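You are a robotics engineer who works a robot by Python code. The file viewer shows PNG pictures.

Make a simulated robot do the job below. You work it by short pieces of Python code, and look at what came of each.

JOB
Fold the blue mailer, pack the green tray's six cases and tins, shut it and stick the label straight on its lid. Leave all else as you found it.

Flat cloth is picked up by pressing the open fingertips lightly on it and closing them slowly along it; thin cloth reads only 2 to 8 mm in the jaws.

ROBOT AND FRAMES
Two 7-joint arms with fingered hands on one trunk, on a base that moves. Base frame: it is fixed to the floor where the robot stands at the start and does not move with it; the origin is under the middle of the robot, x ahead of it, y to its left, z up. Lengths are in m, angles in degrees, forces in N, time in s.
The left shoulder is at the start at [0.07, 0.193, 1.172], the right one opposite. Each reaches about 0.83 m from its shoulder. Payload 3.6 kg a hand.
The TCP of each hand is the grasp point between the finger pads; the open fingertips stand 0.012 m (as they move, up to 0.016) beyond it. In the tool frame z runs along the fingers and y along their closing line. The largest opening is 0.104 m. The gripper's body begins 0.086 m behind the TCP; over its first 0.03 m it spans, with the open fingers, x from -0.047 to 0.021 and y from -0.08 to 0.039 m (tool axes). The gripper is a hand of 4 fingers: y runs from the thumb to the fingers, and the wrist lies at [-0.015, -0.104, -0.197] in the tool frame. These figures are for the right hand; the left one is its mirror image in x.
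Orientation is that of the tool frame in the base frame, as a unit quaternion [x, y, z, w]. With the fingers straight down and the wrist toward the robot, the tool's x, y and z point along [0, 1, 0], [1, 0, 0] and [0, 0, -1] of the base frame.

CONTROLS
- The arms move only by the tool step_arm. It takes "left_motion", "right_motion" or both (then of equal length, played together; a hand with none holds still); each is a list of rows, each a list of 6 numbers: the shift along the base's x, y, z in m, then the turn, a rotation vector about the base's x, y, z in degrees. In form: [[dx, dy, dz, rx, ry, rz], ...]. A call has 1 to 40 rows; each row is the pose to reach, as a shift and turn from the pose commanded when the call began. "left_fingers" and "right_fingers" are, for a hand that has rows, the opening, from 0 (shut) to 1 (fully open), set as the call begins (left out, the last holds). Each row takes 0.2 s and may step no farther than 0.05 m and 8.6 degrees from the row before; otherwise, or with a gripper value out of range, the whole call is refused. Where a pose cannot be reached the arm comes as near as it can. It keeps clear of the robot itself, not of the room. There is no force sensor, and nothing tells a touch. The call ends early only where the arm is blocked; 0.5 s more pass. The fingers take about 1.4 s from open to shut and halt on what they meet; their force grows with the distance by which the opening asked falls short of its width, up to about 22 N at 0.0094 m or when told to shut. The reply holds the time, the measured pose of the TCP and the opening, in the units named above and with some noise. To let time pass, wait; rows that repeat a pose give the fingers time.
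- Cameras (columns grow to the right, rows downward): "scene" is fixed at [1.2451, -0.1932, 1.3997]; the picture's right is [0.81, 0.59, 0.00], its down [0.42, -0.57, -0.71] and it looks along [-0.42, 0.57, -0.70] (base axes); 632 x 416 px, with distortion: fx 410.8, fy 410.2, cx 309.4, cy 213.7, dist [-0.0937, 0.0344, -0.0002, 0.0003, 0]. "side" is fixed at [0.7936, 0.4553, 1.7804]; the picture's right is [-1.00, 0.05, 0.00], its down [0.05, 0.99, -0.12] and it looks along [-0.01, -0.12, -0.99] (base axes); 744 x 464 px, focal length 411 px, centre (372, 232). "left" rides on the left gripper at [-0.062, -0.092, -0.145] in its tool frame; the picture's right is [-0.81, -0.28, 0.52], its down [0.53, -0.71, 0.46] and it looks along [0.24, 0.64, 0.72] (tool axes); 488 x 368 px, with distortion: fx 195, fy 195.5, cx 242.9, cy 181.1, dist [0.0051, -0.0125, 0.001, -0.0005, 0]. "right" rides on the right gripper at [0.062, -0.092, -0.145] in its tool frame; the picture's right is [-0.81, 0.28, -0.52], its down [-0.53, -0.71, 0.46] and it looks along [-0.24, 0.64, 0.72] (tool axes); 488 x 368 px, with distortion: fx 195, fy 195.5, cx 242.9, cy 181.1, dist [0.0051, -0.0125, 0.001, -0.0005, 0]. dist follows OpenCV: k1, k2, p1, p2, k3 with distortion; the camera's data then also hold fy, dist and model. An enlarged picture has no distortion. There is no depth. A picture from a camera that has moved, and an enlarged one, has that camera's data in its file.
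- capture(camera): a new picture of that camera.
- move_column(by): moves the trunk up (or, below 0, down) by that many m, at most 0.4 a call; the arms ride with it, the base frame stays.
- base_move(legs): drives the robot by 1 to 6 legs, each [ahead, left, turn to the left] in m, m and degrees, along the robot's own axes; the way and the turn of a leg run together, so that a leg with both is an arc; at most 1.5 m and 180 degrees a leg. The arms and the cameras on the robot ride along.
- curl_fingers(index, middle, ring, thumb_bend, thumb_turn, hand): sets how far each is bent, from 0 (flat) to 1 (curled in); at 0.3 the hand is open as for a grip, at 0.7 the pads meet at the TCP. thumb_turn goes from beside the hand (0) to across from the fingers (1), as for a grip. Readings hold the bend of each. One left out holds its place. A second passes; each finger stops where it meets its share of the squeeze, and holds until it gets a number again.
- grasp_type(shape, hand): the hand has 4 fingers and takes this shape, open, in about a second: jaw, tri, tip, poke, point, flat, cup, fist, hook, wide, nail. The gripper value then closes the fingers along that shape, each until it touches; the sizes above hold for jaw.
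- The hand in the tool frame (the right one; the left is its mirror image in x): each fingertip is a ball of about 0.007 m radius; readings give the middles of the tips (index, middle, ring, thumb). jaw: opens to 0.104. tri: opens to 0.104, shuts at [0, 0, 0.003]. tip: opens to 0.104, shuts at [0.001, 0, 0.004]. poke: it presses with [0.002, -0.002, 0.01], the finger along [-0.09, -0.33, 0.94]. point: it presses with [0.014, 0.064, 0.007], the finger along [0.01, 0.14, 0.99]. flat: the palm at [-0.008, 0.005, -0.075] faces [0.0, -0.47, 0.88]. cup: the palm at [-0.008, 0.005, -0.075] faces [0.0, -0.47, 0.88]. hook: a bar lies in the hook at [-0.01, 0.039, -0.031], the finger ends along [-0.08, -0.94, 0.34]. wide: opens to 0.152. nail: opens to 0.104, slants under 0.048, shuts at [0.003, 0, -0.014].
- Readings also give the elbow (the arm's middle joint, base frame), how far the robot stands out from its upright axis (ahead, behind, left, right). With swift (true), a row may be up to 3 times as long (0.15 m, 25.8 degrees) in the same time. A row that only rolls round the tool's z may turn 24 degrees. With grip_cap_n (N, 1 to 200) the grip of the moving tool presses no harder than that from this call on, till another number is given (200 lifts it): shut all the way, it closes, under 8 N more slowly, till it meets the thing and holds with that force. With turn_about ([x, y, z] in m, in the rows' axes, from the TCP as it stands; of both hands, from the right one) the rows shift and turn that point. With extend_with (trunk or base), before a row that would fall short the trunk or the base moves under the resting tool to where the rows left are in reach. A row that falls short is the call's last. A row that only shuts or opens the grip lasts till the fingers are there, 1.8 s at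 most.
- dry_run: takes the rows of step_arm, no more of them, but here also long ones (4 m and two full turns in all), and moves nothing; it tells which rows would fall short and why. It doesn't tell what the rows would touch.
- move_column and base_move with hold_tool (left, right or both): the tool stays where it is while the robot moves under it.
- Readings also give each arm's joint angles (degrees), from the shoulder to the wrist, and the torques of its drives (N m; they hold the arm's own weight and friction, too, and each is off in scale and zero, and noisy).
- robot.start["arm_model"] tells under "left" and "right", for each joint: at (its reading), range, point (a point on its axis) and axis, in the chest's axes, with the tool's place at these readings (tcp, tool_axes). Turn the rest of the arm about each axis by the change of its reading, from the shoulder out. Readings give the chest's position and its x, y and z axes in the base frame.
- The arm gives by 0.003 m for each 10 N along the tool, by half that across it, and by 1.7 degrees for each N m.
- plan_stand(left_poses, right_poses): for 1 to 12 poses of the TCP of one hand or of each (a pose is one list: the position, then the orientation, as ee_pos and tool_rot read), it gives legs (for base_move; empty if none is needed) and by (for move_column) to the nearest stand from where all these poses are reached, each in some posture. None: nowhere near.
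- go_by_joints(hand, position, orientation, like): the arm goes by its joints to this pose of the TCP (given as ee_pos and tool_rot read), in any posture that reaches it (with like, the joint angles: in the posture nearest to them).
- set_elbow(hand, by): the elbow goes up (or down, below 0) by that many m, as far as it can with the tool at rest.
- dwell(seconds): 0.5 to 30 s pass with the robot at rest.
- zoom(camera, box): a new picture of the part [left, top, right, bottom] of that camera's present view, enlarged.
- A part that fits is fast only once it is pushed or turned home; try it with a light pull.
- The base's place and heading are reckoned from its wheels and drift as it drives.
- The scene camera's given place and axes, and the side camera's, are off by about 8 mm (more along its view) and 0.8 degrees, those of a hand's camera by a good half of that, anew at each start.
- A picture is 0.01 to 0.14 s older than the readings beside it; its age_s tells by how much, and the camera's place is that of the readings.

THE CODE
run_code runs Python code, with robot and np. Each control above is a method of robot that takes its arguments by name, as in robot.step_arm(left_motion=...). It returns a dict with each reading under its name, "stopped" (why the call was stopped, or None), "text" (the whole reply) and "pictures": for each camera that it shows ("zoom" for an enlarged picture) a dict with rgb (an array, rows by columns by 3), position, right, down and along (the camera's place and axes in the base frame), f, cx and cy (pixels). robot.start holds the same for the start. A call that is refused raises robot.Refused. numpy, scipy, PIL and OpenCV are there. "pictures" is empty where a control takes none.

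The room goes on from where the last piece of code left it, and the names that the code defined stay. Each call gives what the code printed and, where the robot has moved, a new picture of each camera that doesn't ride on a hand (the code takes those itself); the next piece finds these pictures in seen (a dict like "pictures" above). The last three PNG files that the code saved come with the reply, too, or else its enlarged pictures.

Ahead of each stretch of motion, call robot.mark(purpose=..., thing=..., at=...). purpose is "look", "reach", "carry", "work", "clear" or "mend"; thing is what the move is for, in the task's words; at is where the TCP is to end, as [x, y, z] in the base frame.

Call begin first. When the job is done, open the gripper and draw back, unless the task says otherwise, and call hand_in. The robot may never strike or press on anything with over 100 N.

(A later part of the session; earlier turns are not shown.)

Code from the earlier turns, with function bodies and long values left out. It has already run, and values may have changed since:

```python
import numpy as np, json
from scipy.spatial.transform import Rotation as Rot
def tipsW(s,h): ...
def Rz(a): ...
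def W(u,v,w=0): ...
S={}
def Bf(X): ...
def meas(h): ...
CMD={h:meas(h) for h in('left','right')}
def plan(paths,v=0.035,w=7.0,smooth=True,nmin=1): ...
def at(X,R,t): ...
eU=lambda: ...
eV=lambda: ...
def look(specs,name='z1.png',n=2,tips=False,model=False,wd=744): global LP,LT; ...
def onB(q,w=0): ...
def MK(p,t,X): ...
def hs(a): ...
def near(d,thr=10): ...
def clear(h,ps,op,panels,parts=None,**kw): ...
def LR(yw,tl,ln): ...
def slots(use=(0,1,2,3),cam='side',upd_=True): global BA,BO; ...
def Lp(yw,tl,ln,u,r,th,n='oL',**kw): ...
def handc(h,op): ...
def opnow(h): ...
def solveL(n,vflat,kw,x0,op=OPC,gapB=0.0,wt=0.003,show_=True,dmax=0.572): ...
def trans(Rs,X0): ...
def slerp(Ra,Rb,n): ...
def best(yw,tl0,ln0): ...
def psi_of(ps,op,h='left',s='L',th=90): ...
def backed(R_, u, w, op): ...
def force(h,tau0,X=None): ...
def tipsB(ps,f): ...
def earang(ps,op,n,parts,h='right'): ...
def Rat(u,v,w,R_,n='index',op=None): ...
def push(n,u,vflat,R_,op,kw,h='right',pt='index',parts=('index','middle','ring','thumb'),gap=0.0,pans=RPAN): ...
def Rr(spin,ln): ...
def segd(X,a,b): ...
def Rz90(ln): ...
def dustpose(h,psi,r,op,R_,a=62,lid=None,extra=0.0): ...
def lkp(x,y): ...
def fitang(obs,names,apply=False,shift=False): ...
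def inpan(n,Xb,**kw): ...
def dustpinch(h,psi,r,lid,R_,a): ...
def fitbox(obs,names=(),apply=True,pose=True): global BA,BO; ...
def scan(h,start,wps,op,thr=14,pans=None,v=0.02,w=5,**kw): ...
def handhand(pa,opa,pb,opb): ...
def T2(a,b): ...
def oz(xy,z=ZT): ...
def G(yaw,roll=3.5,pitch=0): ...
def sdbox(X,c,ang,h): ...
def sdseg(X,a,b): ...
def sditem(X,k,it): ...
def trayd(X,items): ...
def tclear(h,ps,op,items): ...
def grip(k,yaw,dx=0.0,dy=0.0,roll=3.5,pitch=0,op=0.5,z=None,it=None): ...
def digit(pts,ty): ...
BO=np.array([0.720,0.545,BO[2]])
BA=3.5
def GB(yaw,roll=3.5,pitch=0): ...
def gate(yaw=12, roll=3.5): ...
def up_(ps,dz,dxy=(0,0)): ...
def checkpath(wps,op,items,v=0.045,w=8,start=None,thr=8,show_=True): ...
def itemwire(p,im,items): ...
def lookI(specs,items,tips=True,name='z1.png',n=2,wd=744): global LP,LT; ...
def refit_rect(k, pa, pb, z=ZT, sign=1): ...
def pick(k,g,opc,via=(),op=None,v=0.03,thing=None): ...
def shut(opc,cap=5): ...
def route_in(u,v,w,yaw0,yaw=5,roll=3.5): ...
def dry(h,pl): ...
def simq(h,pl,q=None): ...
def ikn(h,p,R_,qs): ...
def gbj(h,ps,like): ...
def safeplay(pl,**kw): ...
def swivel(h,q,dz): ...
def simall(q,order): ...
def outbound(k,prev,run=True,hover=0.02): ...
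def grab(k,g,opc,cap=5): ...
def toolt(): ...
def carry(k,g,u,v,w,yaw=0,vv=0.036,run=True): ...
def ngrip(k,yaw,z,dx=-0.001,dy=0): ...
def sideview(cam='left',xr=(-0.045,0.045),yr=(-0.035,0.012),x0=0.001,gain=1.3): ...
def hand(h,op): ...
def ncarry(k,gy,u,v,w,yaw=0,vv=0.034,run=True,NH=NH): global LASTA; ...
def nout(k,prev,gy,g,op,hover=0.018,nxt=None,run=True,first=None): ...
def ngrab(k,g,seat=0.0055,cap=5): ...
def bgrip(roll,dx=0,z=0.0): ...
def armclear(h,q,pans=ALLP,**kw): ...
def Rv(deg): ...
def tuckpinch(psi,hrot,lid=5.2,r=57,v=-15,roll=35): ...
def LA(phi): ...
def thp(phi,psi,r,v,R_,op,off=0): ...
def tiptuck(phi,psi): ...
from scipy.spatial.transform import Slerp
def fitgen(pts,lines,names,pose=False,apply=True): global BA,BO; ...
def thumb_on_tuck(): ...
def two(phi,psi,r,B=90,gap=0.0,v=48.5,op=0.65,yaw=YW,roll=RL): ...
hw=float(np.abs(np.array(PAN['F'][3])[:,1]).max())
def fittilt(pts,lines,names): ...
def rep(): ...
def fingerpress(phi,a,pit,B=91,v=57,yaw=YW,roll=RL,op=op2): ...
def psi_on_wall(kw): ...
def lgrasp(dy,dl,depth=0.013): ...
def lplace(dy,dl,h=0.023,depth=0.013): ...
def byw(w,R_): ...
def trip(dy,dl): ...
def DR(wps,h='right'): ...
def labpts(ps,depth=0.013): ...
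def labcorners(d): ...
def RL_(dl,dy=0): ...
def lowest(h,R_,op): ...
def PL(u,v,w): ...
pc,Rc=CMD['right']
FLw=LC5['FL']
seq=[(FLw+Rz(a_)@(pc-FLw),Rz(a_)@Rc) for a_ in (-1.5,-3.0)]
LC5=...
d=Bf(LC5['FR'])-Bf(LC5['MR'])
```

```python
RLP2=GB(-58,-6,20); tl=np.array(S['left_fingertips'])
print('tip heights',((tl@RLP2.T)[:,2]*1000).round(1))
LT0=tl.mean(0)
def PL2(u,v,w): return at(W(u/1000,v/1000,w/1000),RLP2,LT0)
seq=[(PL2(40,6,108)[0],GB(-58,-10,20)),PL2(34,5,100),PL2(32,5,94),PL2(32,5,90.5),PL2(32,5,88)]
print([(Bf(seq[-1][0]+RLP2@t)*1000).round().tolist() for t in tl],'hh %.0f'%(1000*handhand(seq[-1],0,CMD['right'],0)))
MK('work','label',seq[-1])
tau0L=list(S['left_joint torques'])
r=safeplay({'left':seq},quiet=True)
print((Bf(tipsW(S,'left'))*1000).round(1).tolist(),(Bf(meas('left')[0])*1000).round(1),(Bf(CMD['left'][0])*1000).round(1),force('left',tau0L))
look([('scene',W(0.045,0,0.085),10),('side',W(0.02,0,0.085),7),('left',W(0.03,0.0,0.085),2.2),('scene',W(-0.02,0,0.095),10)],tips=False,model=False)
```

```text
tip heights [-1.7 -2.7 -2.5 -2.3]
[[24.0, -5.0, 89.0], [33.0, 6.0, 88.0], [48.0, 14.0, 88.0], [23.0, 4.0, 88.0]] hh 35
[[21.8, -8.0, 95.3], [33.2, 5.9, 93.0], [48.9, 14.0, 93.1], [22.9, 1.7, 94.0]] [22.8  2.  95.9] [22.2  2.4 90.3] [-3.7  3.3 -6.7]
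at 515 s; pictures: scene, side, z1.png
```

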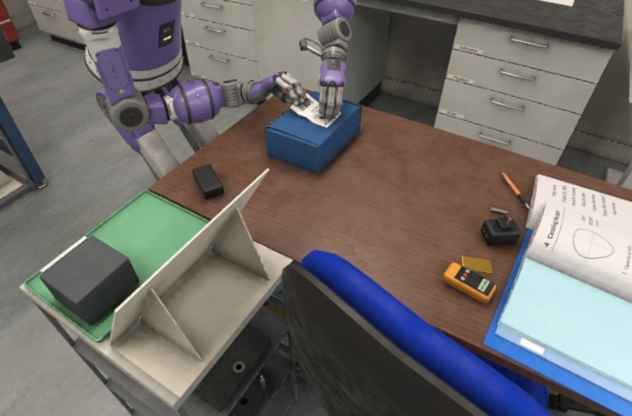

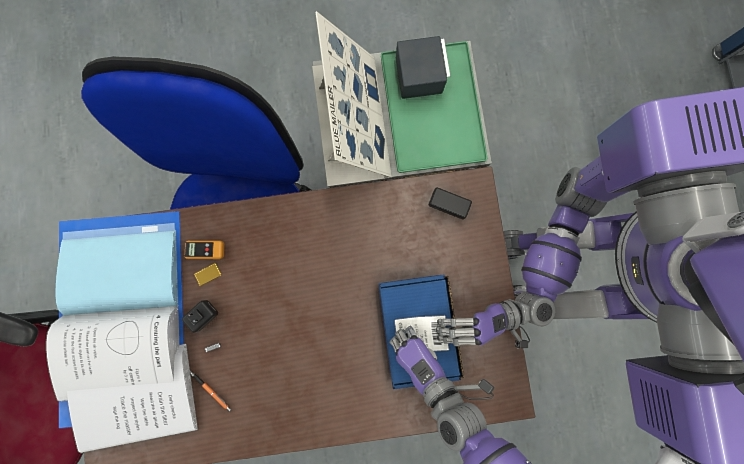

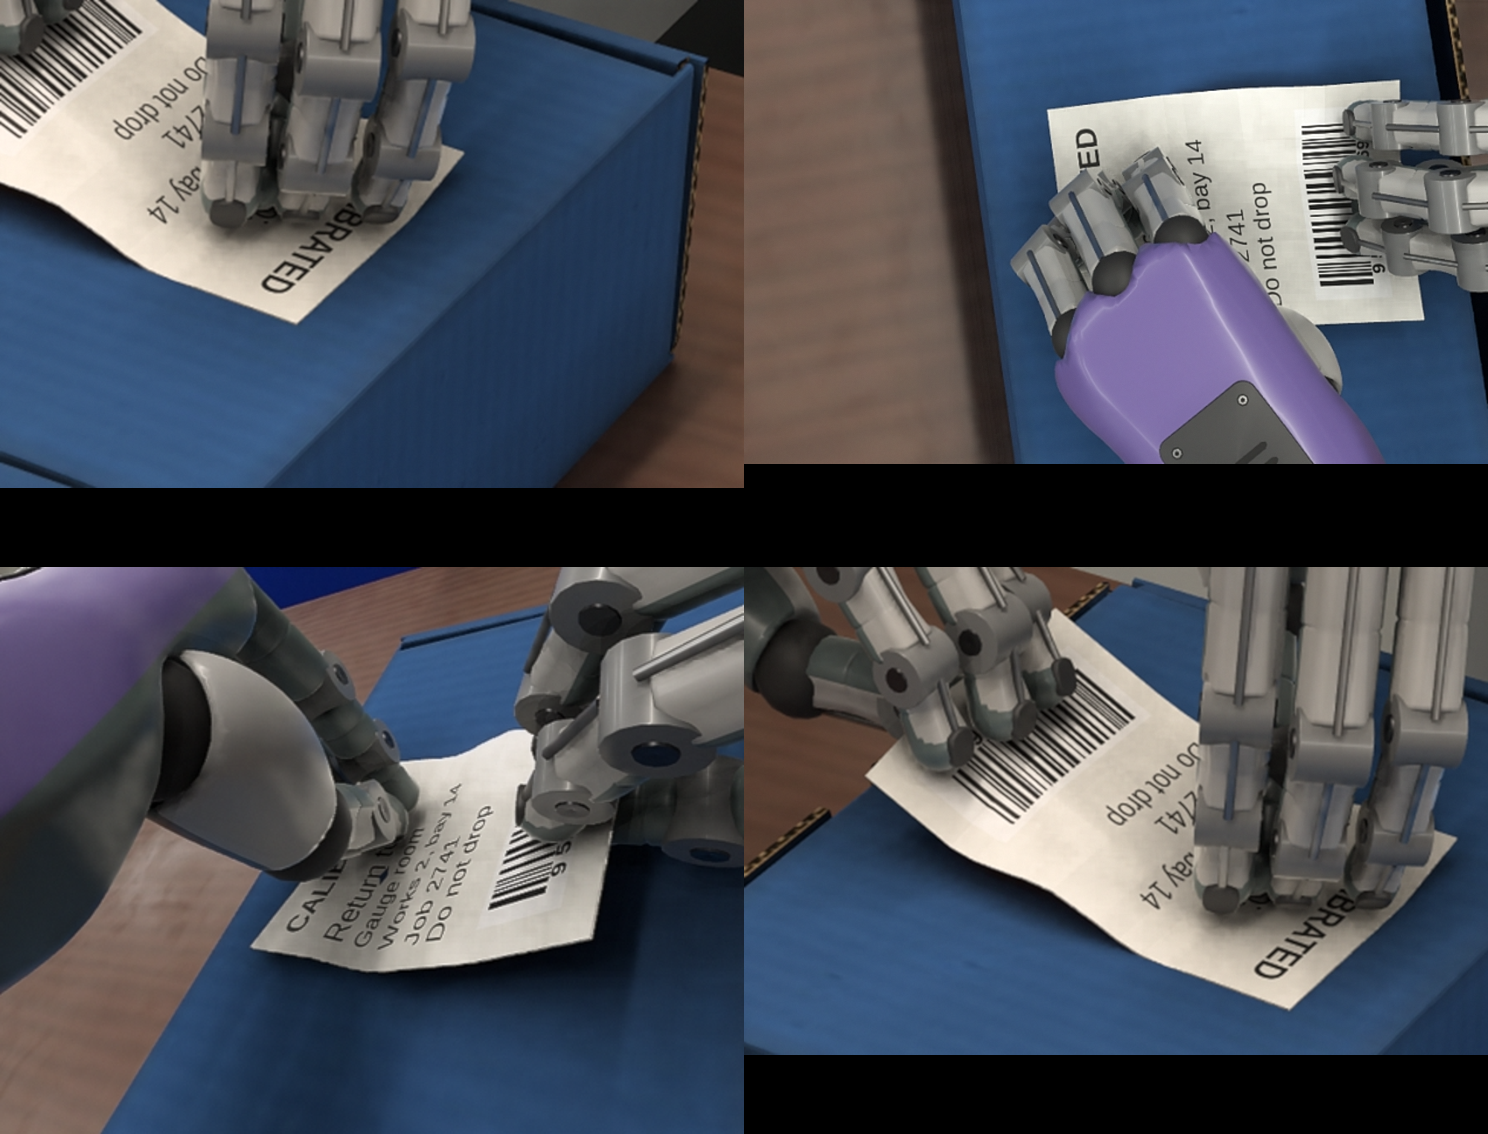

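```python
pc,Rc=CMD['right']
seq=[(pc+np.array([0,0,w_/1000])-eU()*u_/1000,Rc) for u_,w_ in((0,5),(2,9),(10,11),(22,11),(36,13))]
seq.append((pc+np.array([0,0,0.026])-eU()*0.050-eV()*0.006,Slerp([0,1],Rot.from_matrix([Rc,GB(15,4,5)]))(0.1).as_matrix()))
for i,ps in enumerate(seq): print(near(clear('right',ps,min(0.2,0.14*(i+1)),['lid','F','T']),10))
MK('clear','label',seq[-1])
r=safeplay({'right':seq},rf=0.2,quiet=True)
print(S['right_opening'],S['right_joint angles'])
look([('scene',W(0.0,0,0.085),7),('side',W(0.0,0,0.085),6),('left',W(-0.01,0.0,0.085),2.0),('right',W(0.0,0,0.085),2)],tips=False,model=False)
```

```text
{'thumb/lid': 4.9, 'thumb/T': 5.8}
{'thumb/lid': 6.5, 'thumb/T': 6.7}
{'thumb/lid': 8.5, 'thumb/T': 8.6}
{'thumb/lid': 8.4, 'thumb/T': 8.6}
{}
{}
0.0251 [27.9, 11.4, -77.9, 110.3, -95.3, -71.5, 75.3]
at 518 s; pictures: scene, side, z1.png
```

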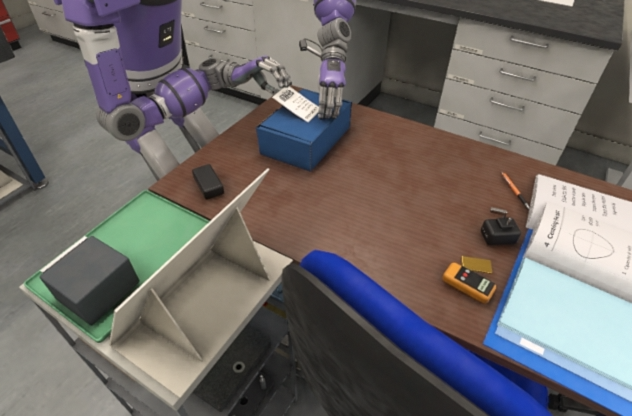

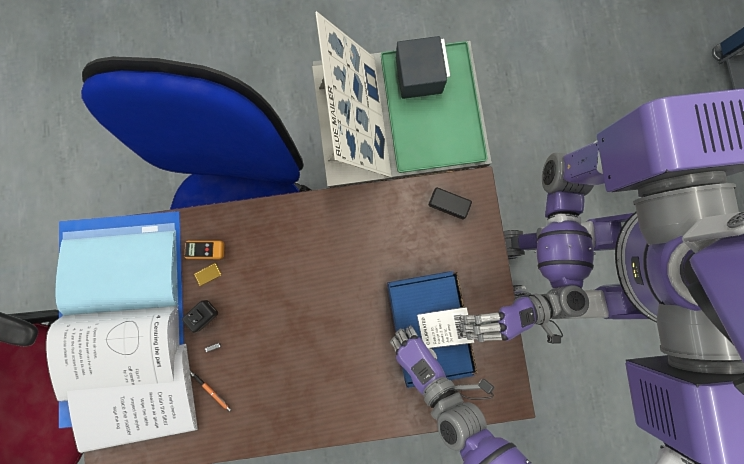

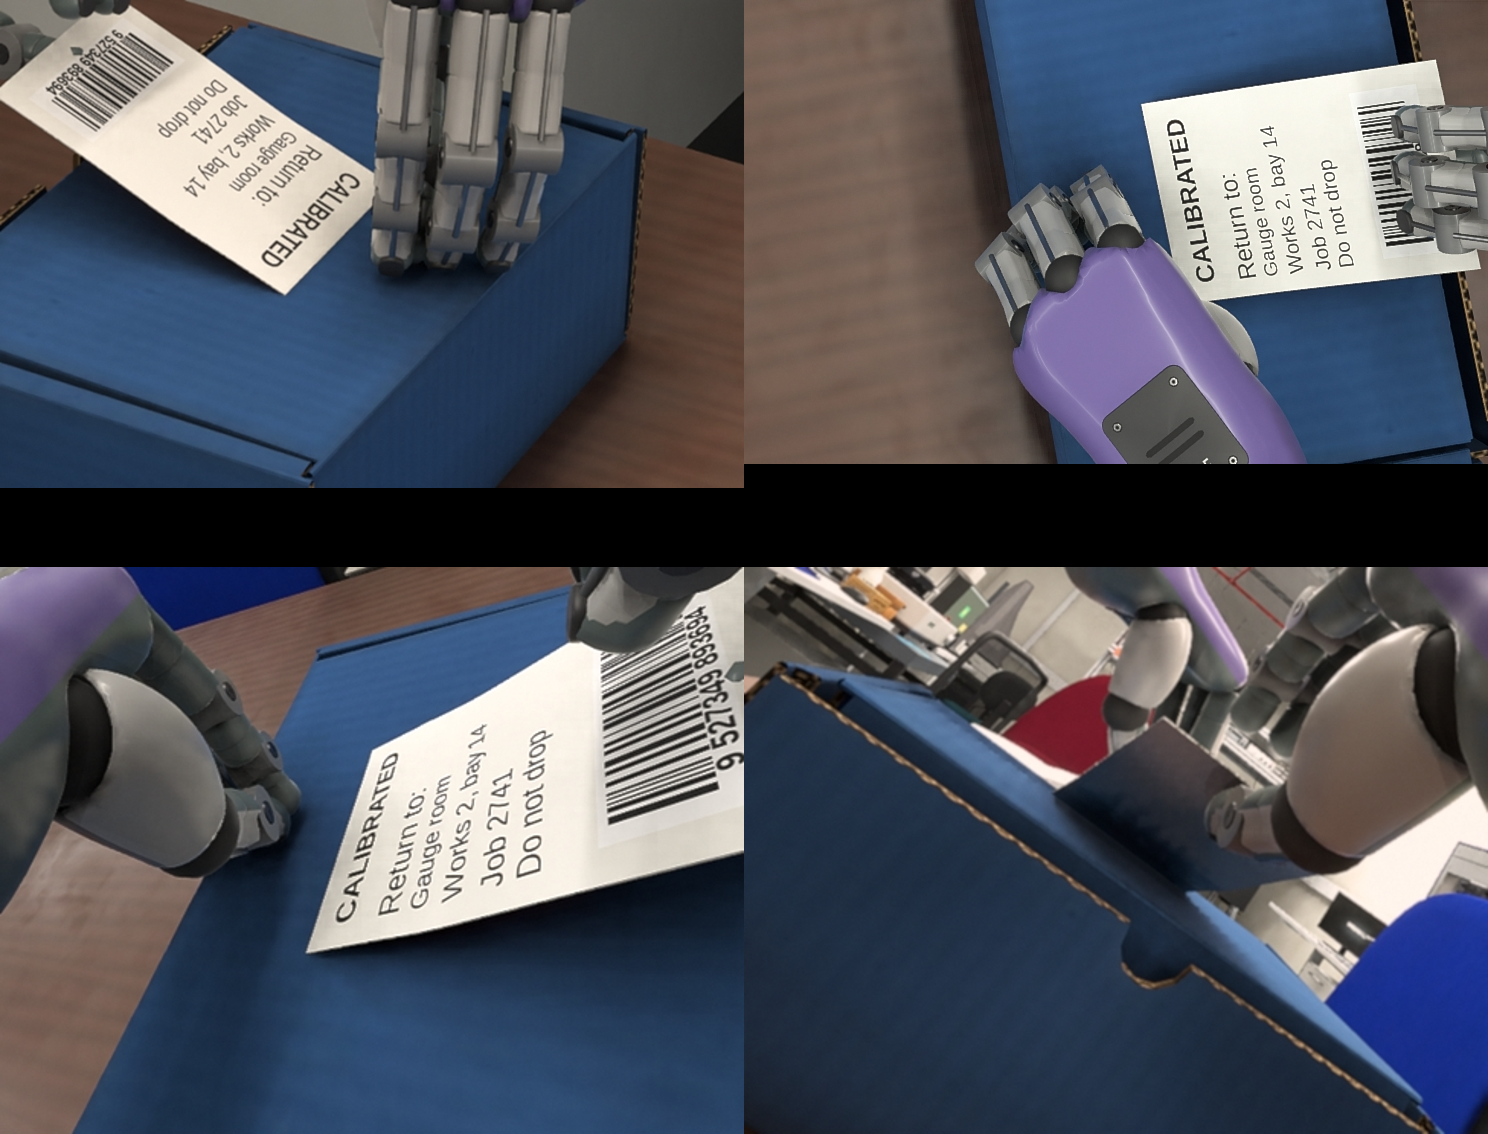

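```python
r=robot.capture(camera='right'); print([k for k in r]); print(r['text'][:1500])
print(S['right_fingertips'],S['right_bend'])
T_=tipsW(S,'right')[3]
look([('scene',T_,14),('side',T_,10),('left',T_+np.array([0.02,0,0]),2.5),('right',T_,4)],tips=False,model=False)
```

```text
['stopped', 'text', 'taken', 'pictures']
taken
[[0.0059, 0.018, 0.0046], [-0.0111, 0.017, 0.0047], [-0.0281, 0.0183, -0.0005], [-0.0013, -0.0211, 0.0026]] [0.62, 0.62, 0.62, 0.58, 1.0]
at 518 s; pictures: z1.png
```

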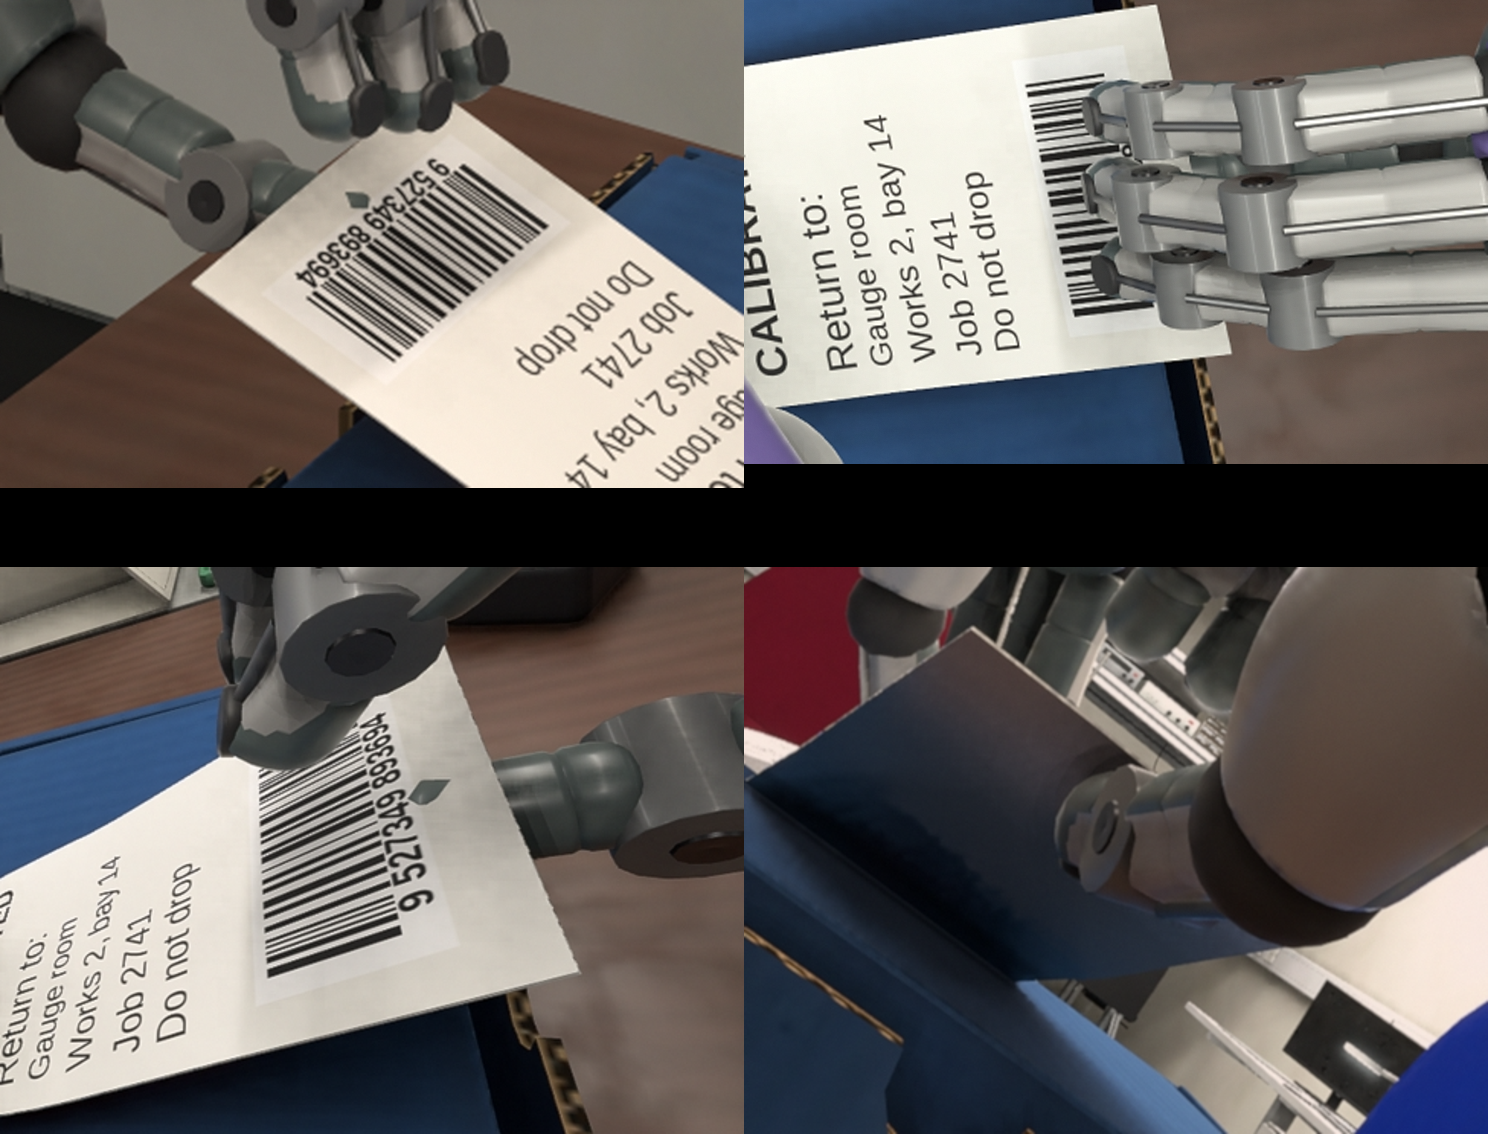

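```python
t=robot.dry_run(right_motion=[[0,0,0,0,0,0]])['text']; print(t[:600]); print(tipsW(S,'right').round(4))
look([('side',W(-0.02,0,0.082),3.6),('scene',W(-0.02,0,0.07),4.2)],name='z2.png',wd=900)
```

```text
every row is in reach
right fingertips at the last pose, as now bent (base frame): [[0.619, 0.587, 0.891], [0.621, 0.57, 0.893], [0.62, 0.554, 0.898], [0.604, 0.575, 0.861]]
[[0.6181 0.5863 0.8926]
 [0.6201 0.5695 0.8941]
 [0.6183 0.5527 0.9   ]
 [0.6005 0.5718 0.86  ]]
at 518 s; pictures: scene, side, z2.png
```

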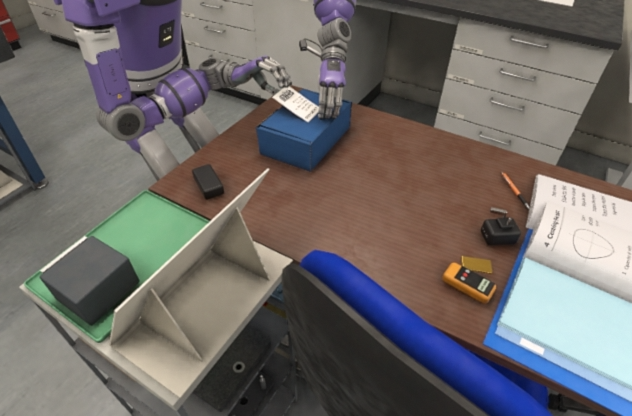

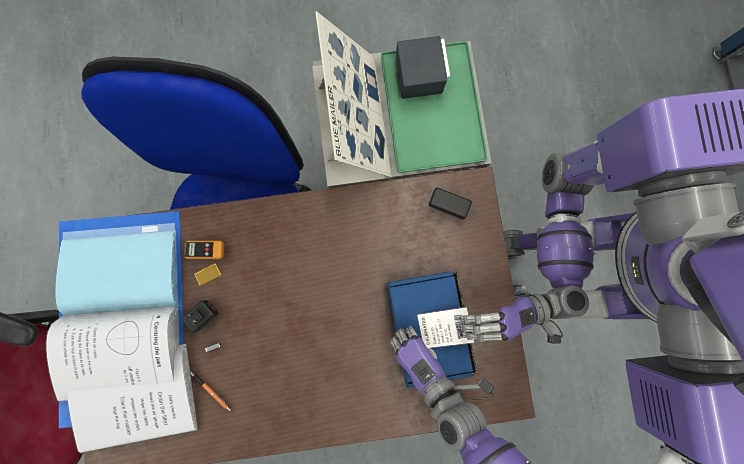

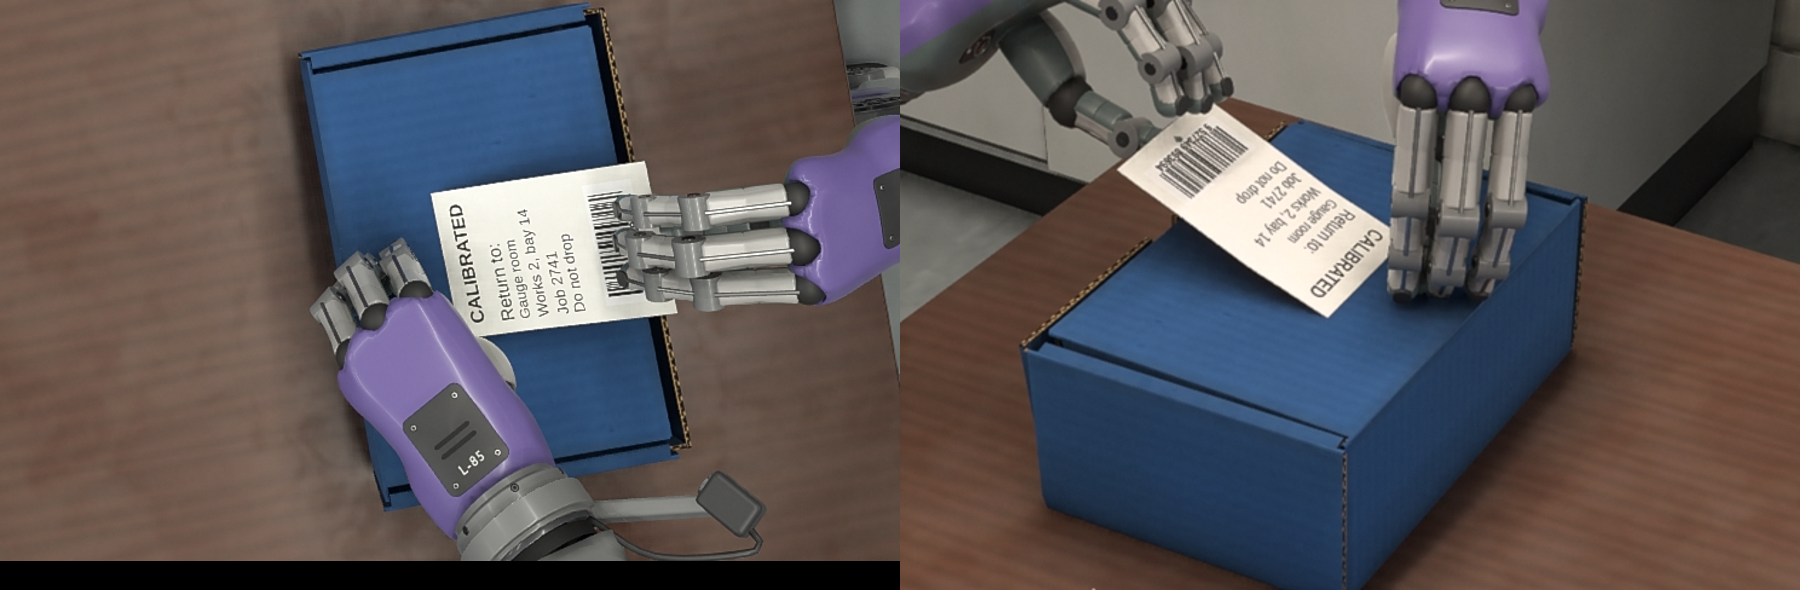

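```python
BO_old,BA_old=BO.copy(),BA
PTS=[(('lid',306.8,-106.8),(589,27)),(('lid',306.8,106.8),(672,437)),(('lid',159.5,-106.8),(313,75)),(('F',-157,-hw),(602,10)),(('F',-157,hw),(690,446)),(('lid',159.5,106.8),(390,493)),
(('lid',306.8,-106.8),(1050,333)),(('F',-157,-hw),(1021,347)),(('B',157.5,-hw),(1347,441)),(('B',157.5,hw),(1584,200))]
fitgen(PTS,[],['B','lid','F'],pose=True,apply=True); rep(); print(BO,BA)
print(onB((589,27),86),onB((672,437),86),onB((313,75),81.7),onB((390,493),81.7))
LC6=labcorners({'NL':[(678,313),(1228,101)],'NR':[(644,161),(1117,167)],'FR':[(431,193),(1328,317)]})
print((Bf(tipsW(S,'left'))*1000).round(1).tolist())
look([('left',W(0.0,0.0,0.085),1.6),('scene',W(0.02,0,0.085),9)],name='z1.png')
```

```text
{'B': 91.8, 'lid': 86.5, 'F': 83.0, 'du': -25.2, 'dv': -1.5, 'dt': 2.6} res mm [-0.7, 0.6, -0.6, 0.7, 0.2, 1.7, -0.0, -0.1, 0.7, 1.0, -0.3, -2.4, 0.8, -0.2, 0.6, -0.4, -0.5, 2.5, -2.4, -0.3]
phi 1.7 (np.float64(-33.3), np.float64(2.2), np.float64(-7.7)) hinge [73.7  0.  80.2] crease [-75.6   0.   84.6] tip [-77.8   0.   10.2] wall [-86.    0.   79.1]
[[-62.0, 14.0, 151.0], [-62.0, -3.0, 152.0], [-66.0, -19.0, 158.0], [-81.0, 2.0, 118.0]] [-72.   7. 136.] [-74.   6. 138.]
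[0.6813 0.5801 0.7419] 7.366885300573289
[ -76.1 -107.3   86. ] [-76.  105.9  86. ] [  71.7 -108.5   81.7] [ 71.8 108.7  81.7]
NL [0.5979 0.61   0.8678] [5.5 5.5] tool [35.4 -8.2 -1. ] box [-78.9  40.4 125.8]
NR [0.6049 0.5313 0.8708] [0.2 0.2] tool [-43.2 -17.3  -0.7] box [-82.  -38.6 128.9]
FR [0.7082 0.5461 0.8258] [0.2 0.2] tool [-36.3  -9.9 112.5] box [ 22.3 -37.2  83.9]
[[45.0, -8.3, 93.8], [56.9, 5.0, 91.5], [73.0, 12.3, 91.6], [46.4, 1.3, 92.5]]
at 518 s; pictures: z1.png
```

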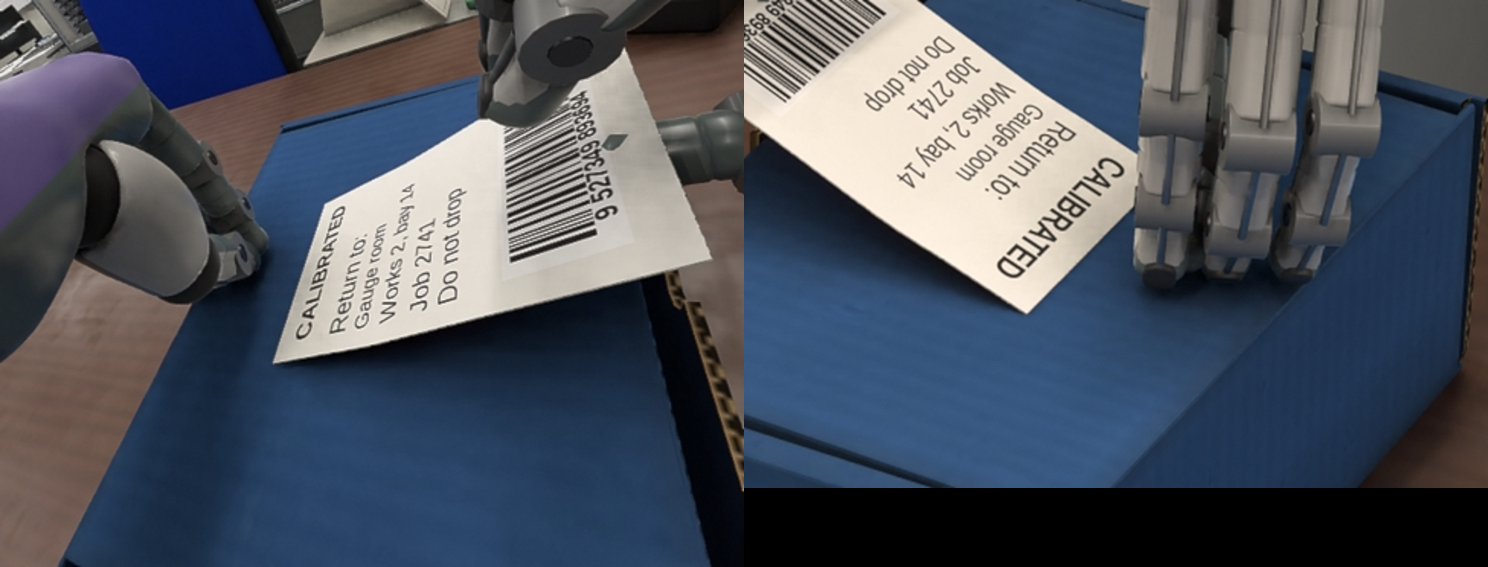

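```python
pc,Rc=CMD['right']; lc,Rl=CMD['left']
print(near(clear('right',(pc,Rc),0.2,['lid','F','T']),30))
zt=Rc[:,2]
seqR=[(pc+zt*0.0015,Rc),(pc+zt*0.003,Rc),(pc+zt*0.0045,Rc),(pc+zt*0.006,Rc)]
seqL=[(lc+np.array([0,0,0.012]),Rl),(lc+np.array([0,0,0.026])+eV()*0.010,Rl),(lc+np.array([0,0,0.036])+eV()*0.035+eU()*0.002,Rl),(lc+np.array([0,0,0.040])+eV()*0.058+eU()*0.002,Rl)]
MK('mend','label',seqR[-1])
r=safeplay({'left':seqL,'right':seqR},quiet=True)
print(S['right_fingertips'],S['right_opening'],(Bf(meas('right')[0])*1000).round(1))
T_=tipsW(S,'right')[3]
look([('scene',W(-0.03,0,0.10),8),('side',W(-0.03,0,0.10),6),('left',W(-0.03,0,0.10),2),('right',T_,2.5)],tips=True,model=False)
```

```text
{'thumb/lid': 25.4, 'thumb/T': 25.5}
[[0.0059, 0.018, 0.0046], [-0.0111, 0.017, 0.0047], [-0.0281, 0.0183, -0.0005], [0.0001, -0.019, 0.0016]] 0.0223 [-69.3   7.3 134.4]
at 519 s; pictures: scene, side, z1.png
```

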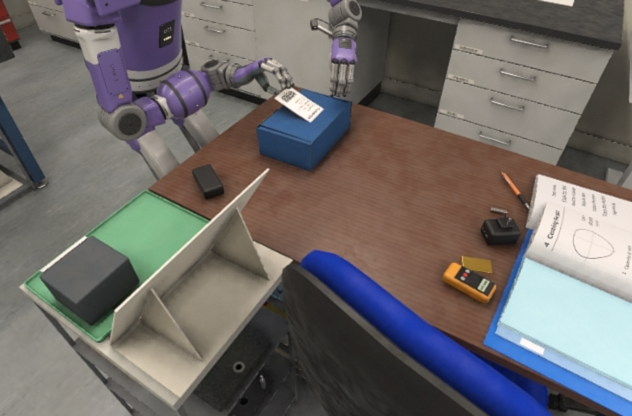

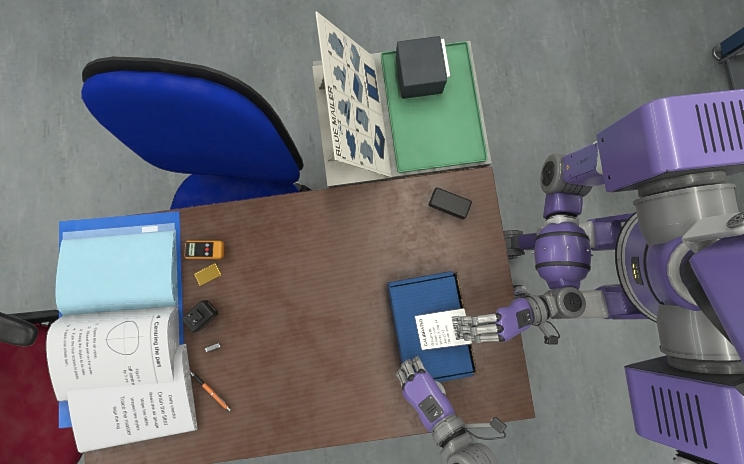

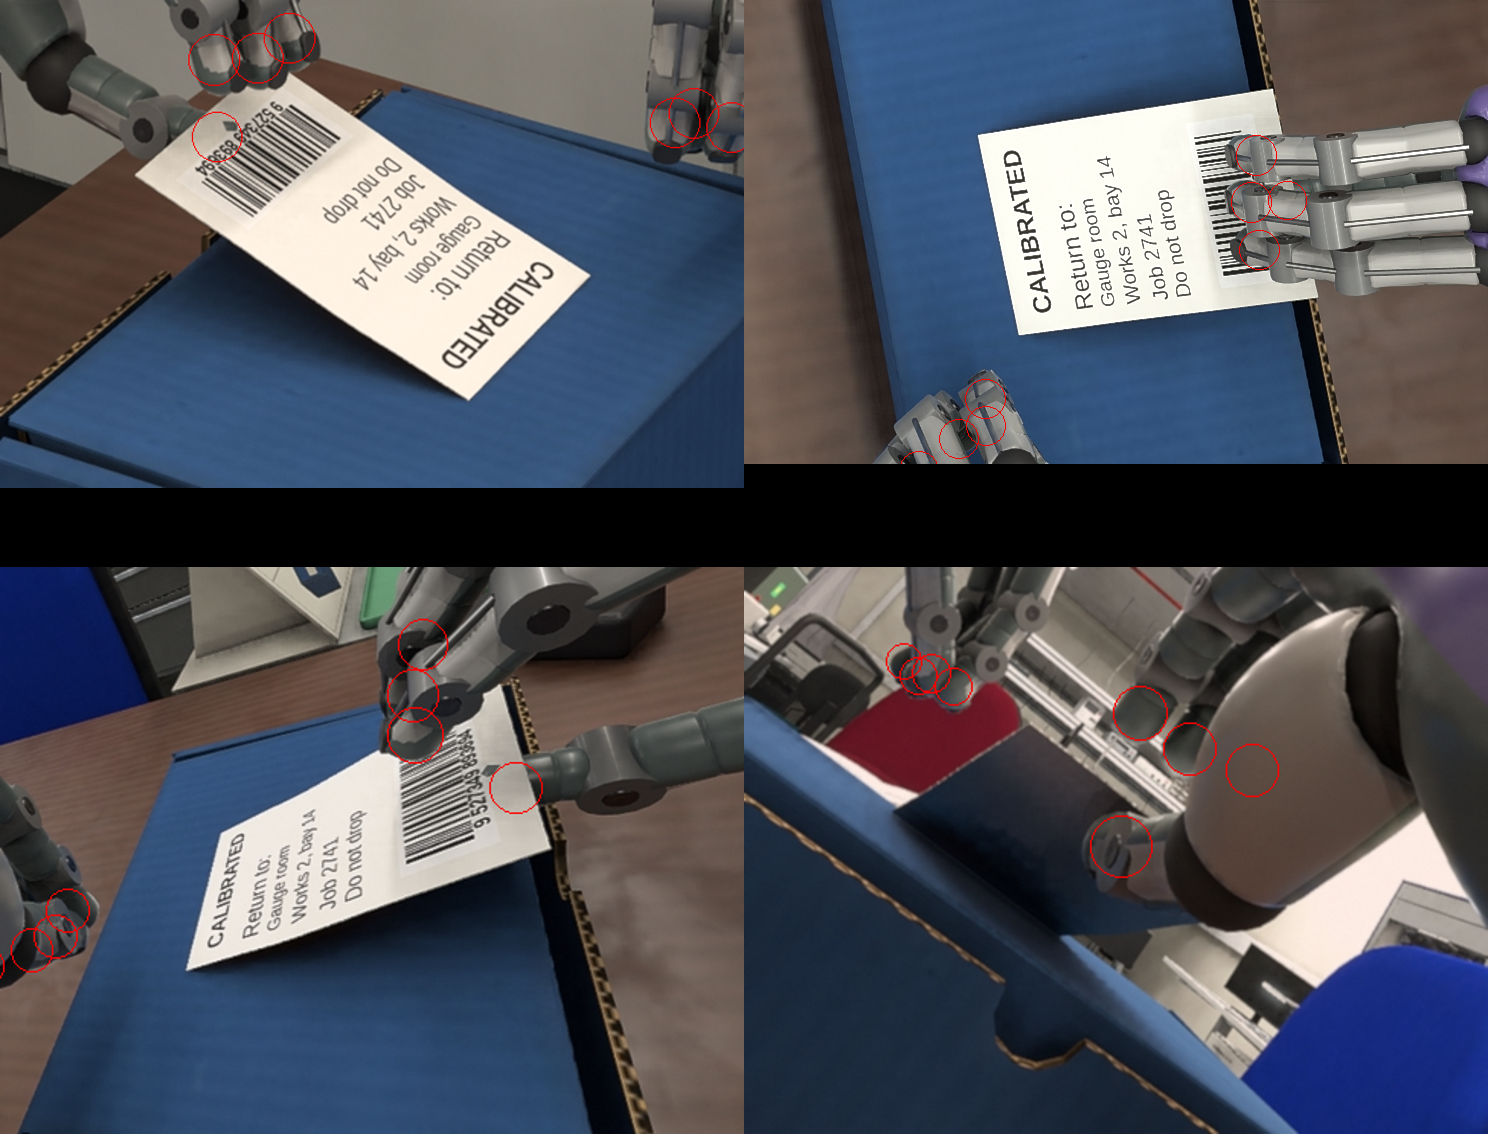

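```python
LC7=labcorners({'NL':[(289,72),(551,849),(1023,725)],'NR':[(135,175),(1273,89)],'FR':[(468,400),(978,134),(221,833)],'FL':[(590,274),(1019,334),(187,970)],'poke':[(230,126),(490,771)]})
print((Bf(tipsW(S,'right'))*1000).round(1).tolist())
```

```text
NL [0.6005 0.6098 0.8657] [3.7 3.7 0.8] tool [33.8 -8.3 -3.4] box [-76.4  39.9 123.8]
NR [0.6088 0.5341 0.8662] [0. 0.] tool [-41.7 -18.4  -0.7] box [-77.8 -36.3 124.3]
FR [0.7135 0.5485 0.8253] [0.2 0.2 0.3] tool [-35.9  -7.3 112. ] box [ 27.9 -35.4  83.4]
FL [0.7026 0.6234 0.8255] [0.4 0.3 0.6] tool [ 39.    2.1 106.6] box [26.6 40.3 83.6]
poke [0.6103 0.5741 0.8646] [0.3 0.3] tool [ -2.4 -11.7   3.8] box [-71.1   3.2 122.7]
[[-57.2, 15.2, 147.5], [-57.5, -1.8, 148.9], [-61.4, -18.1, 154.8], [-76.4, 4.8, 116.8]]
at 519 s; pictures: none, as the robot has not moved
```

```python
pc,Rc=CMD['right']
seqR=[(pc+eU()*u_/1000+np.array([0,0,w_/1000])-eV()*v_/1000,Rc) for u_,w_,v_ in((3,-1,0.2),(7,-3,0.5),(11.5,-6,0.9),(16,-9.5,1.2),(19.5,-13,1.4),(22,-15.5,1.5))]
print([near(clear('right',ps,0.2,['lid','F','T']),12) for ps in seqR])
RLP2=GB(-58,-6,20)
tl=np.array(S['left_fingertips']); LT0=tl.mean(0); print('tip heights',((tl@RLP2.T)[:,2]*1000).round(1))
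seqL=plan({'left':[PL2(36,4,113)]},0.04,7,True,len(seqR))['left']
print([(Bf(seqL[-1][0]+RLP2@t)*1000).round().tolist() for t in tl],['%.0f'%(1000*handhand(a_,0,b_,0.2)) for a_,b_ in zip(seqL,seqR)])
MK('mend','label',seqR[-1])
r=safeplay({'left':seqL,'right':seqR},quiet=True)
print((Bf(tipsW(S,'right'))*1000).round(1).tolist(),(Bf(tipsW(S,'left'))*1000).round(1).tolist())
look([('scene',W(0.0,0,0.09),8),('side',W(0.0,0,0.09),6.5),('left',W(0.0,0,0.09),2),('right',T_,2.5)],tips=False,model=False)
```

```text
[{}, {}, {}, {}, {'thumb/lid': 10.3}, {'thumb/lid': 7.9, 'thumb/T': 10.6}]
tip heights [-0.7 -4.7 -2.5 -1.9]
[[26.0, -7.0, 115.0], [37.0, 6.0, 111.0], [53.0, 15.0, 113.0], [27.0, 2.0, 114.0]] ['88', '77', '65', '53', '43', '34']
[[-33.6, 12.9, 130.4], [-33.9, -4.1, 131.8], [-37.8, -20.5, 137.7], [-51.6, 2.4, 99.5]] [[23.2, -8.1, 115.5], [34.4, 5.2, 111.2], [50.1, 14.0, 113.2], [24.2, 1.5, 114.2]]
at 521 s; pictures: scene, side, z1.png
```

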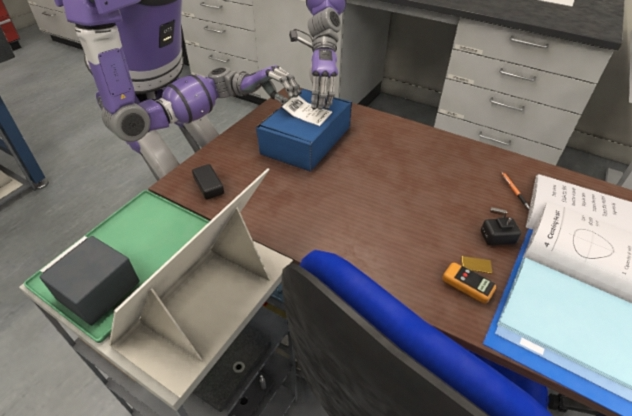

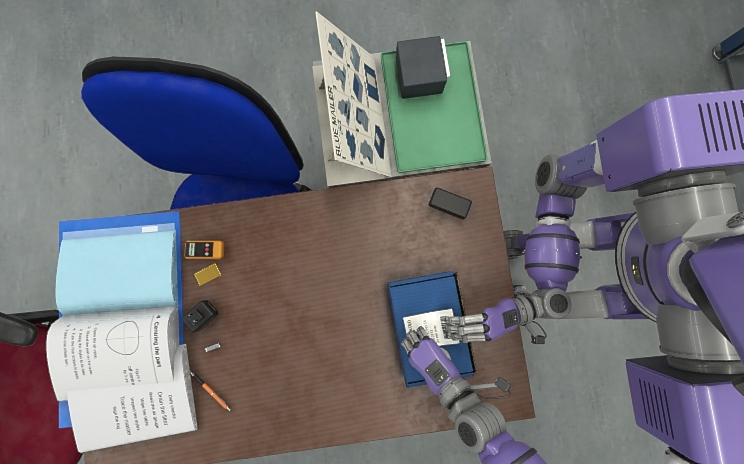

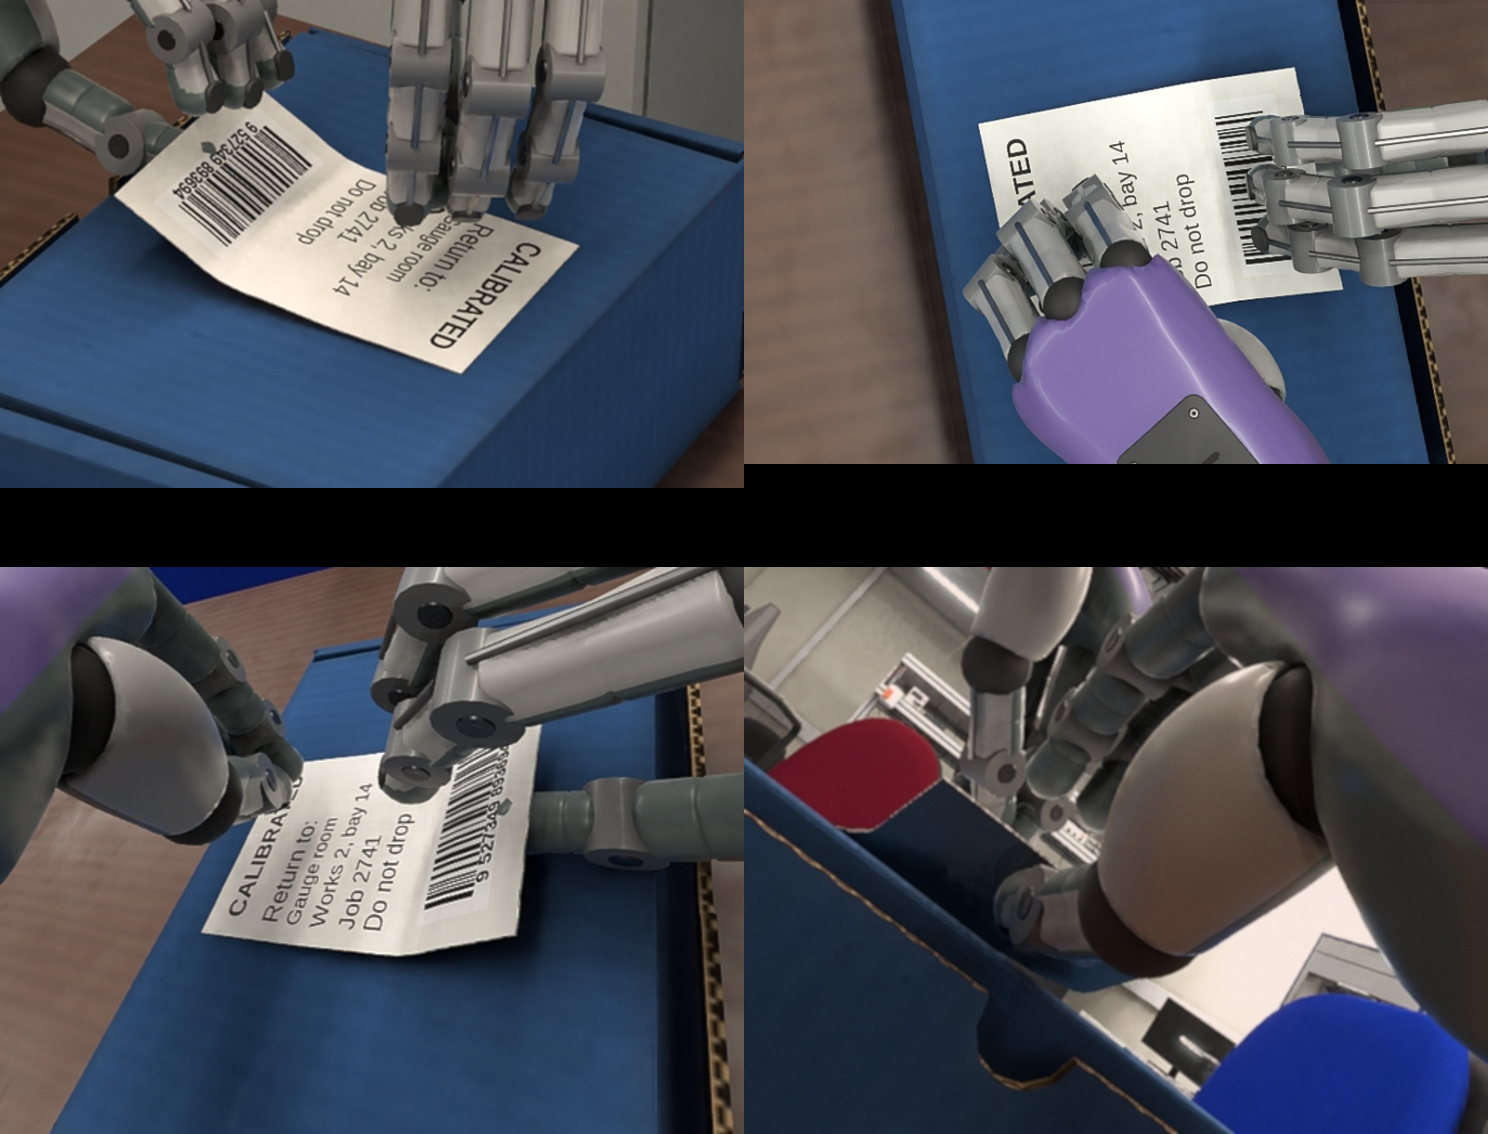

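```python
LC8=labcorners({'NL':[(264,93),(1342,289),(516,935)],'NR':[(115,194),(1295,68),(541,726)],'FR':[(461,373),(978,124)],'FL':[(579,245),(202,932)],'poke':[(208,148),(504,806)],'kinkL':[(343,158),(400,957)],'kinkR':[(222,283),(1180,85)]})
d=Bf(LC8['FL'])-Bf(LC8['FR']); print('far yaw',np.degrees(np.arctan2(-d[0],d[1])))
p_,R_=meas('right')
for nm,L_ in (('before',LC7),('now',LC8)): print(nm,{k:(Bf(v)*1000).round(1).tolist() for k,v in L_.items()})
print(robot.start['text'][:3000])
```

```text
NL [0.6236 0.6094 0.8467] [4.3 2.  3.5] tool [ 33.1 -10.4  -3.1] box [-53.5  36.5 104.8]
NR [0.6317 0.5385 0.8451] [2.8 2.9 3.6] tool [-37.3 -21.6   0.6] box [-54.5 -34.8 103.2]
FR [0.7408 0.551  0.8243] [0.1 0.1] tool [-36.8   8.8 108.2] box [ 55.3 -36.4  82.4]
FL [0.7294 0.6244 0.8245] [1. 1.] tool [ 36.7  17.7 102.3] box [53.4 37.8 82.6]
poke [0.6343 0.5742 0.847 ] [0.9 0.9] tool [ -3.  -12.1   4.2] box [-47.3   0.2 105.1]
kinkL [0.6536 0.6136 0.8322] [0.6 0.6] tool [35.2 -9.7 30.4] box [-23.2  36.8  90.3]
kinkR [0.6689 0.5395 0.8322] [1.6 1.6] tool [-39.5 -16.9  39.6] box [-17.5 -38.6  90.3]
far yaw 1.4329837702056494
before {'NL': [-76.4, 39.9, 123.8], 'NR': [-77.8, -36.3, 124.3], 'FR': [27.9, -35.4, 83.4], 'FL': [26.6, 40.3, 83.6], 'poke': [-71.1, 3.2, 122.7]}
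now {'NL': [-53.5, 36.5, 104.8], 'NR': [-54.5, -34.8, 103.2], 'FR': [55.3, -36.4, 82.4], 'FL': [53.4, 37.8, 82.6], 'poke': [-47.3, 0.2, 105.1], 'kinkL': [-23.2, 36.8, 90.3], 'kinkR': [-17.5, -38.6, 90.3]}
time: 0.0
left_ee_pos: [0.2882, 0.3829, 0.9051]
left_tool_rot: [0.707, 0.707, 0.0, 0.001]
left_opening: 0.1037
left_shape: jaw
left_bend: [0.3, 0.3, 0.3, 0.3, 0.97]
left_fingertips: [[-0.0061, 0.0585, 0.0028], [0.0108, 0.0589, 0.0034], [0.0276, 0.0599, 0.0007], [-0.0001, -0.0583, 0.0014]]
left_joint angles: [-24.2, 40.9, 56.1, 143.4, 61.9, -71.5, 9.1]
left_joint torques: [-1.0, 5.86, 5.02, 3.3, -0.08, 0.7, 0.05]
left_elbow: [-0.0955, 0.4141, 1.0238]
right_ee_pos: [0.4838, 0.0212, 0.9478]
right_tool_rot: [0.707, 0.707, 0.0, 0.0]
right_opening: 0.1035
right_shape: jaw
right_bend: [0.3, 0.3, 0.3, 0.3, 0.97]
right_fingertips: [[0.0062, 0.0573, 0.0028], [-0.0106, 0.0598, 0.004], [-0.0276, 0.0591, 0.0008], [0.0007, -0.059, 0.0022]]
right_joint angles: [78.0, 10.6, -53.6, 115.6, 18.5, -113.9, 60.2]
right_joint torques: [12.53, -1.97, 6.5, 4.69, -0.75, 0.39, -0.02]
right_elbow: [0.3188, -0.227, 0.9848]
trunk travel left (down, up): [-0.405, 0.131]
robot x, y, heading: [-0.0012, -0.0003, -0.0]
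stands out: [0.56, 0.26, 0.489, 0.298]
chest position: [0.0517, -0.0, 1.1817]
chest axes: [[0.884, 0.0, -0.4674], [0.0, 1.0, 0.0], [0.4674, 0.0, 0.884]]
at 521 s; pictures: none, as the robot has not moved
```

```python
seq=[PL2(35,4,104),PL2(34,4,96),PL2(34,4,91.5),PL2(34,4,89)]
MK('work','label',seq[-1])
tau0L=list(S['left_joint torques'])
r=safeplay({'left':seq},quiet=True)
print((Bf(tipsW(S,'left'))*1000).round(1).tolist(),force('left',tau0L))
look([('scene',W(0.0,0,0.09),8),('left',W(-0.02,0,0.09),2)],name='z2.png')
pc,Rc=CMD['right']; tau0R=list(S['right_joint torques'])
seq=[(pc-eU()*0.003,Rc),(pc-eU()*0.006,Rc)]
MK('clear','label',pc-eU()*0.04)
r=safeplay({'right':seq},quiet=True)
print((Bf(tipsW(S,'right'))*1000).round(1).tolist(),force('right',tau0R))
look([('scene',W(0.0,0,0.09),8),('left',W(-0.02,0,0.09),2)],name='z1.png')
```

```text
[[24.5, -7.9, 95.2], [35.7, 6.0, 92.8], [51.6, 14.0, 93.0], [25.5, 1.8, 93.9]] [ 1.8 -0.9 -8.3]
[[-37.1, 12.1, 129.4], [-37.3, -4.9, 130.8], [-41.2, -21.3, 136.6], [-54.4, 2.8, 98.7]] [-5.2 -1.1  1. ]
at 523 s; pictures: scene, side, z2.png, z1.png
```

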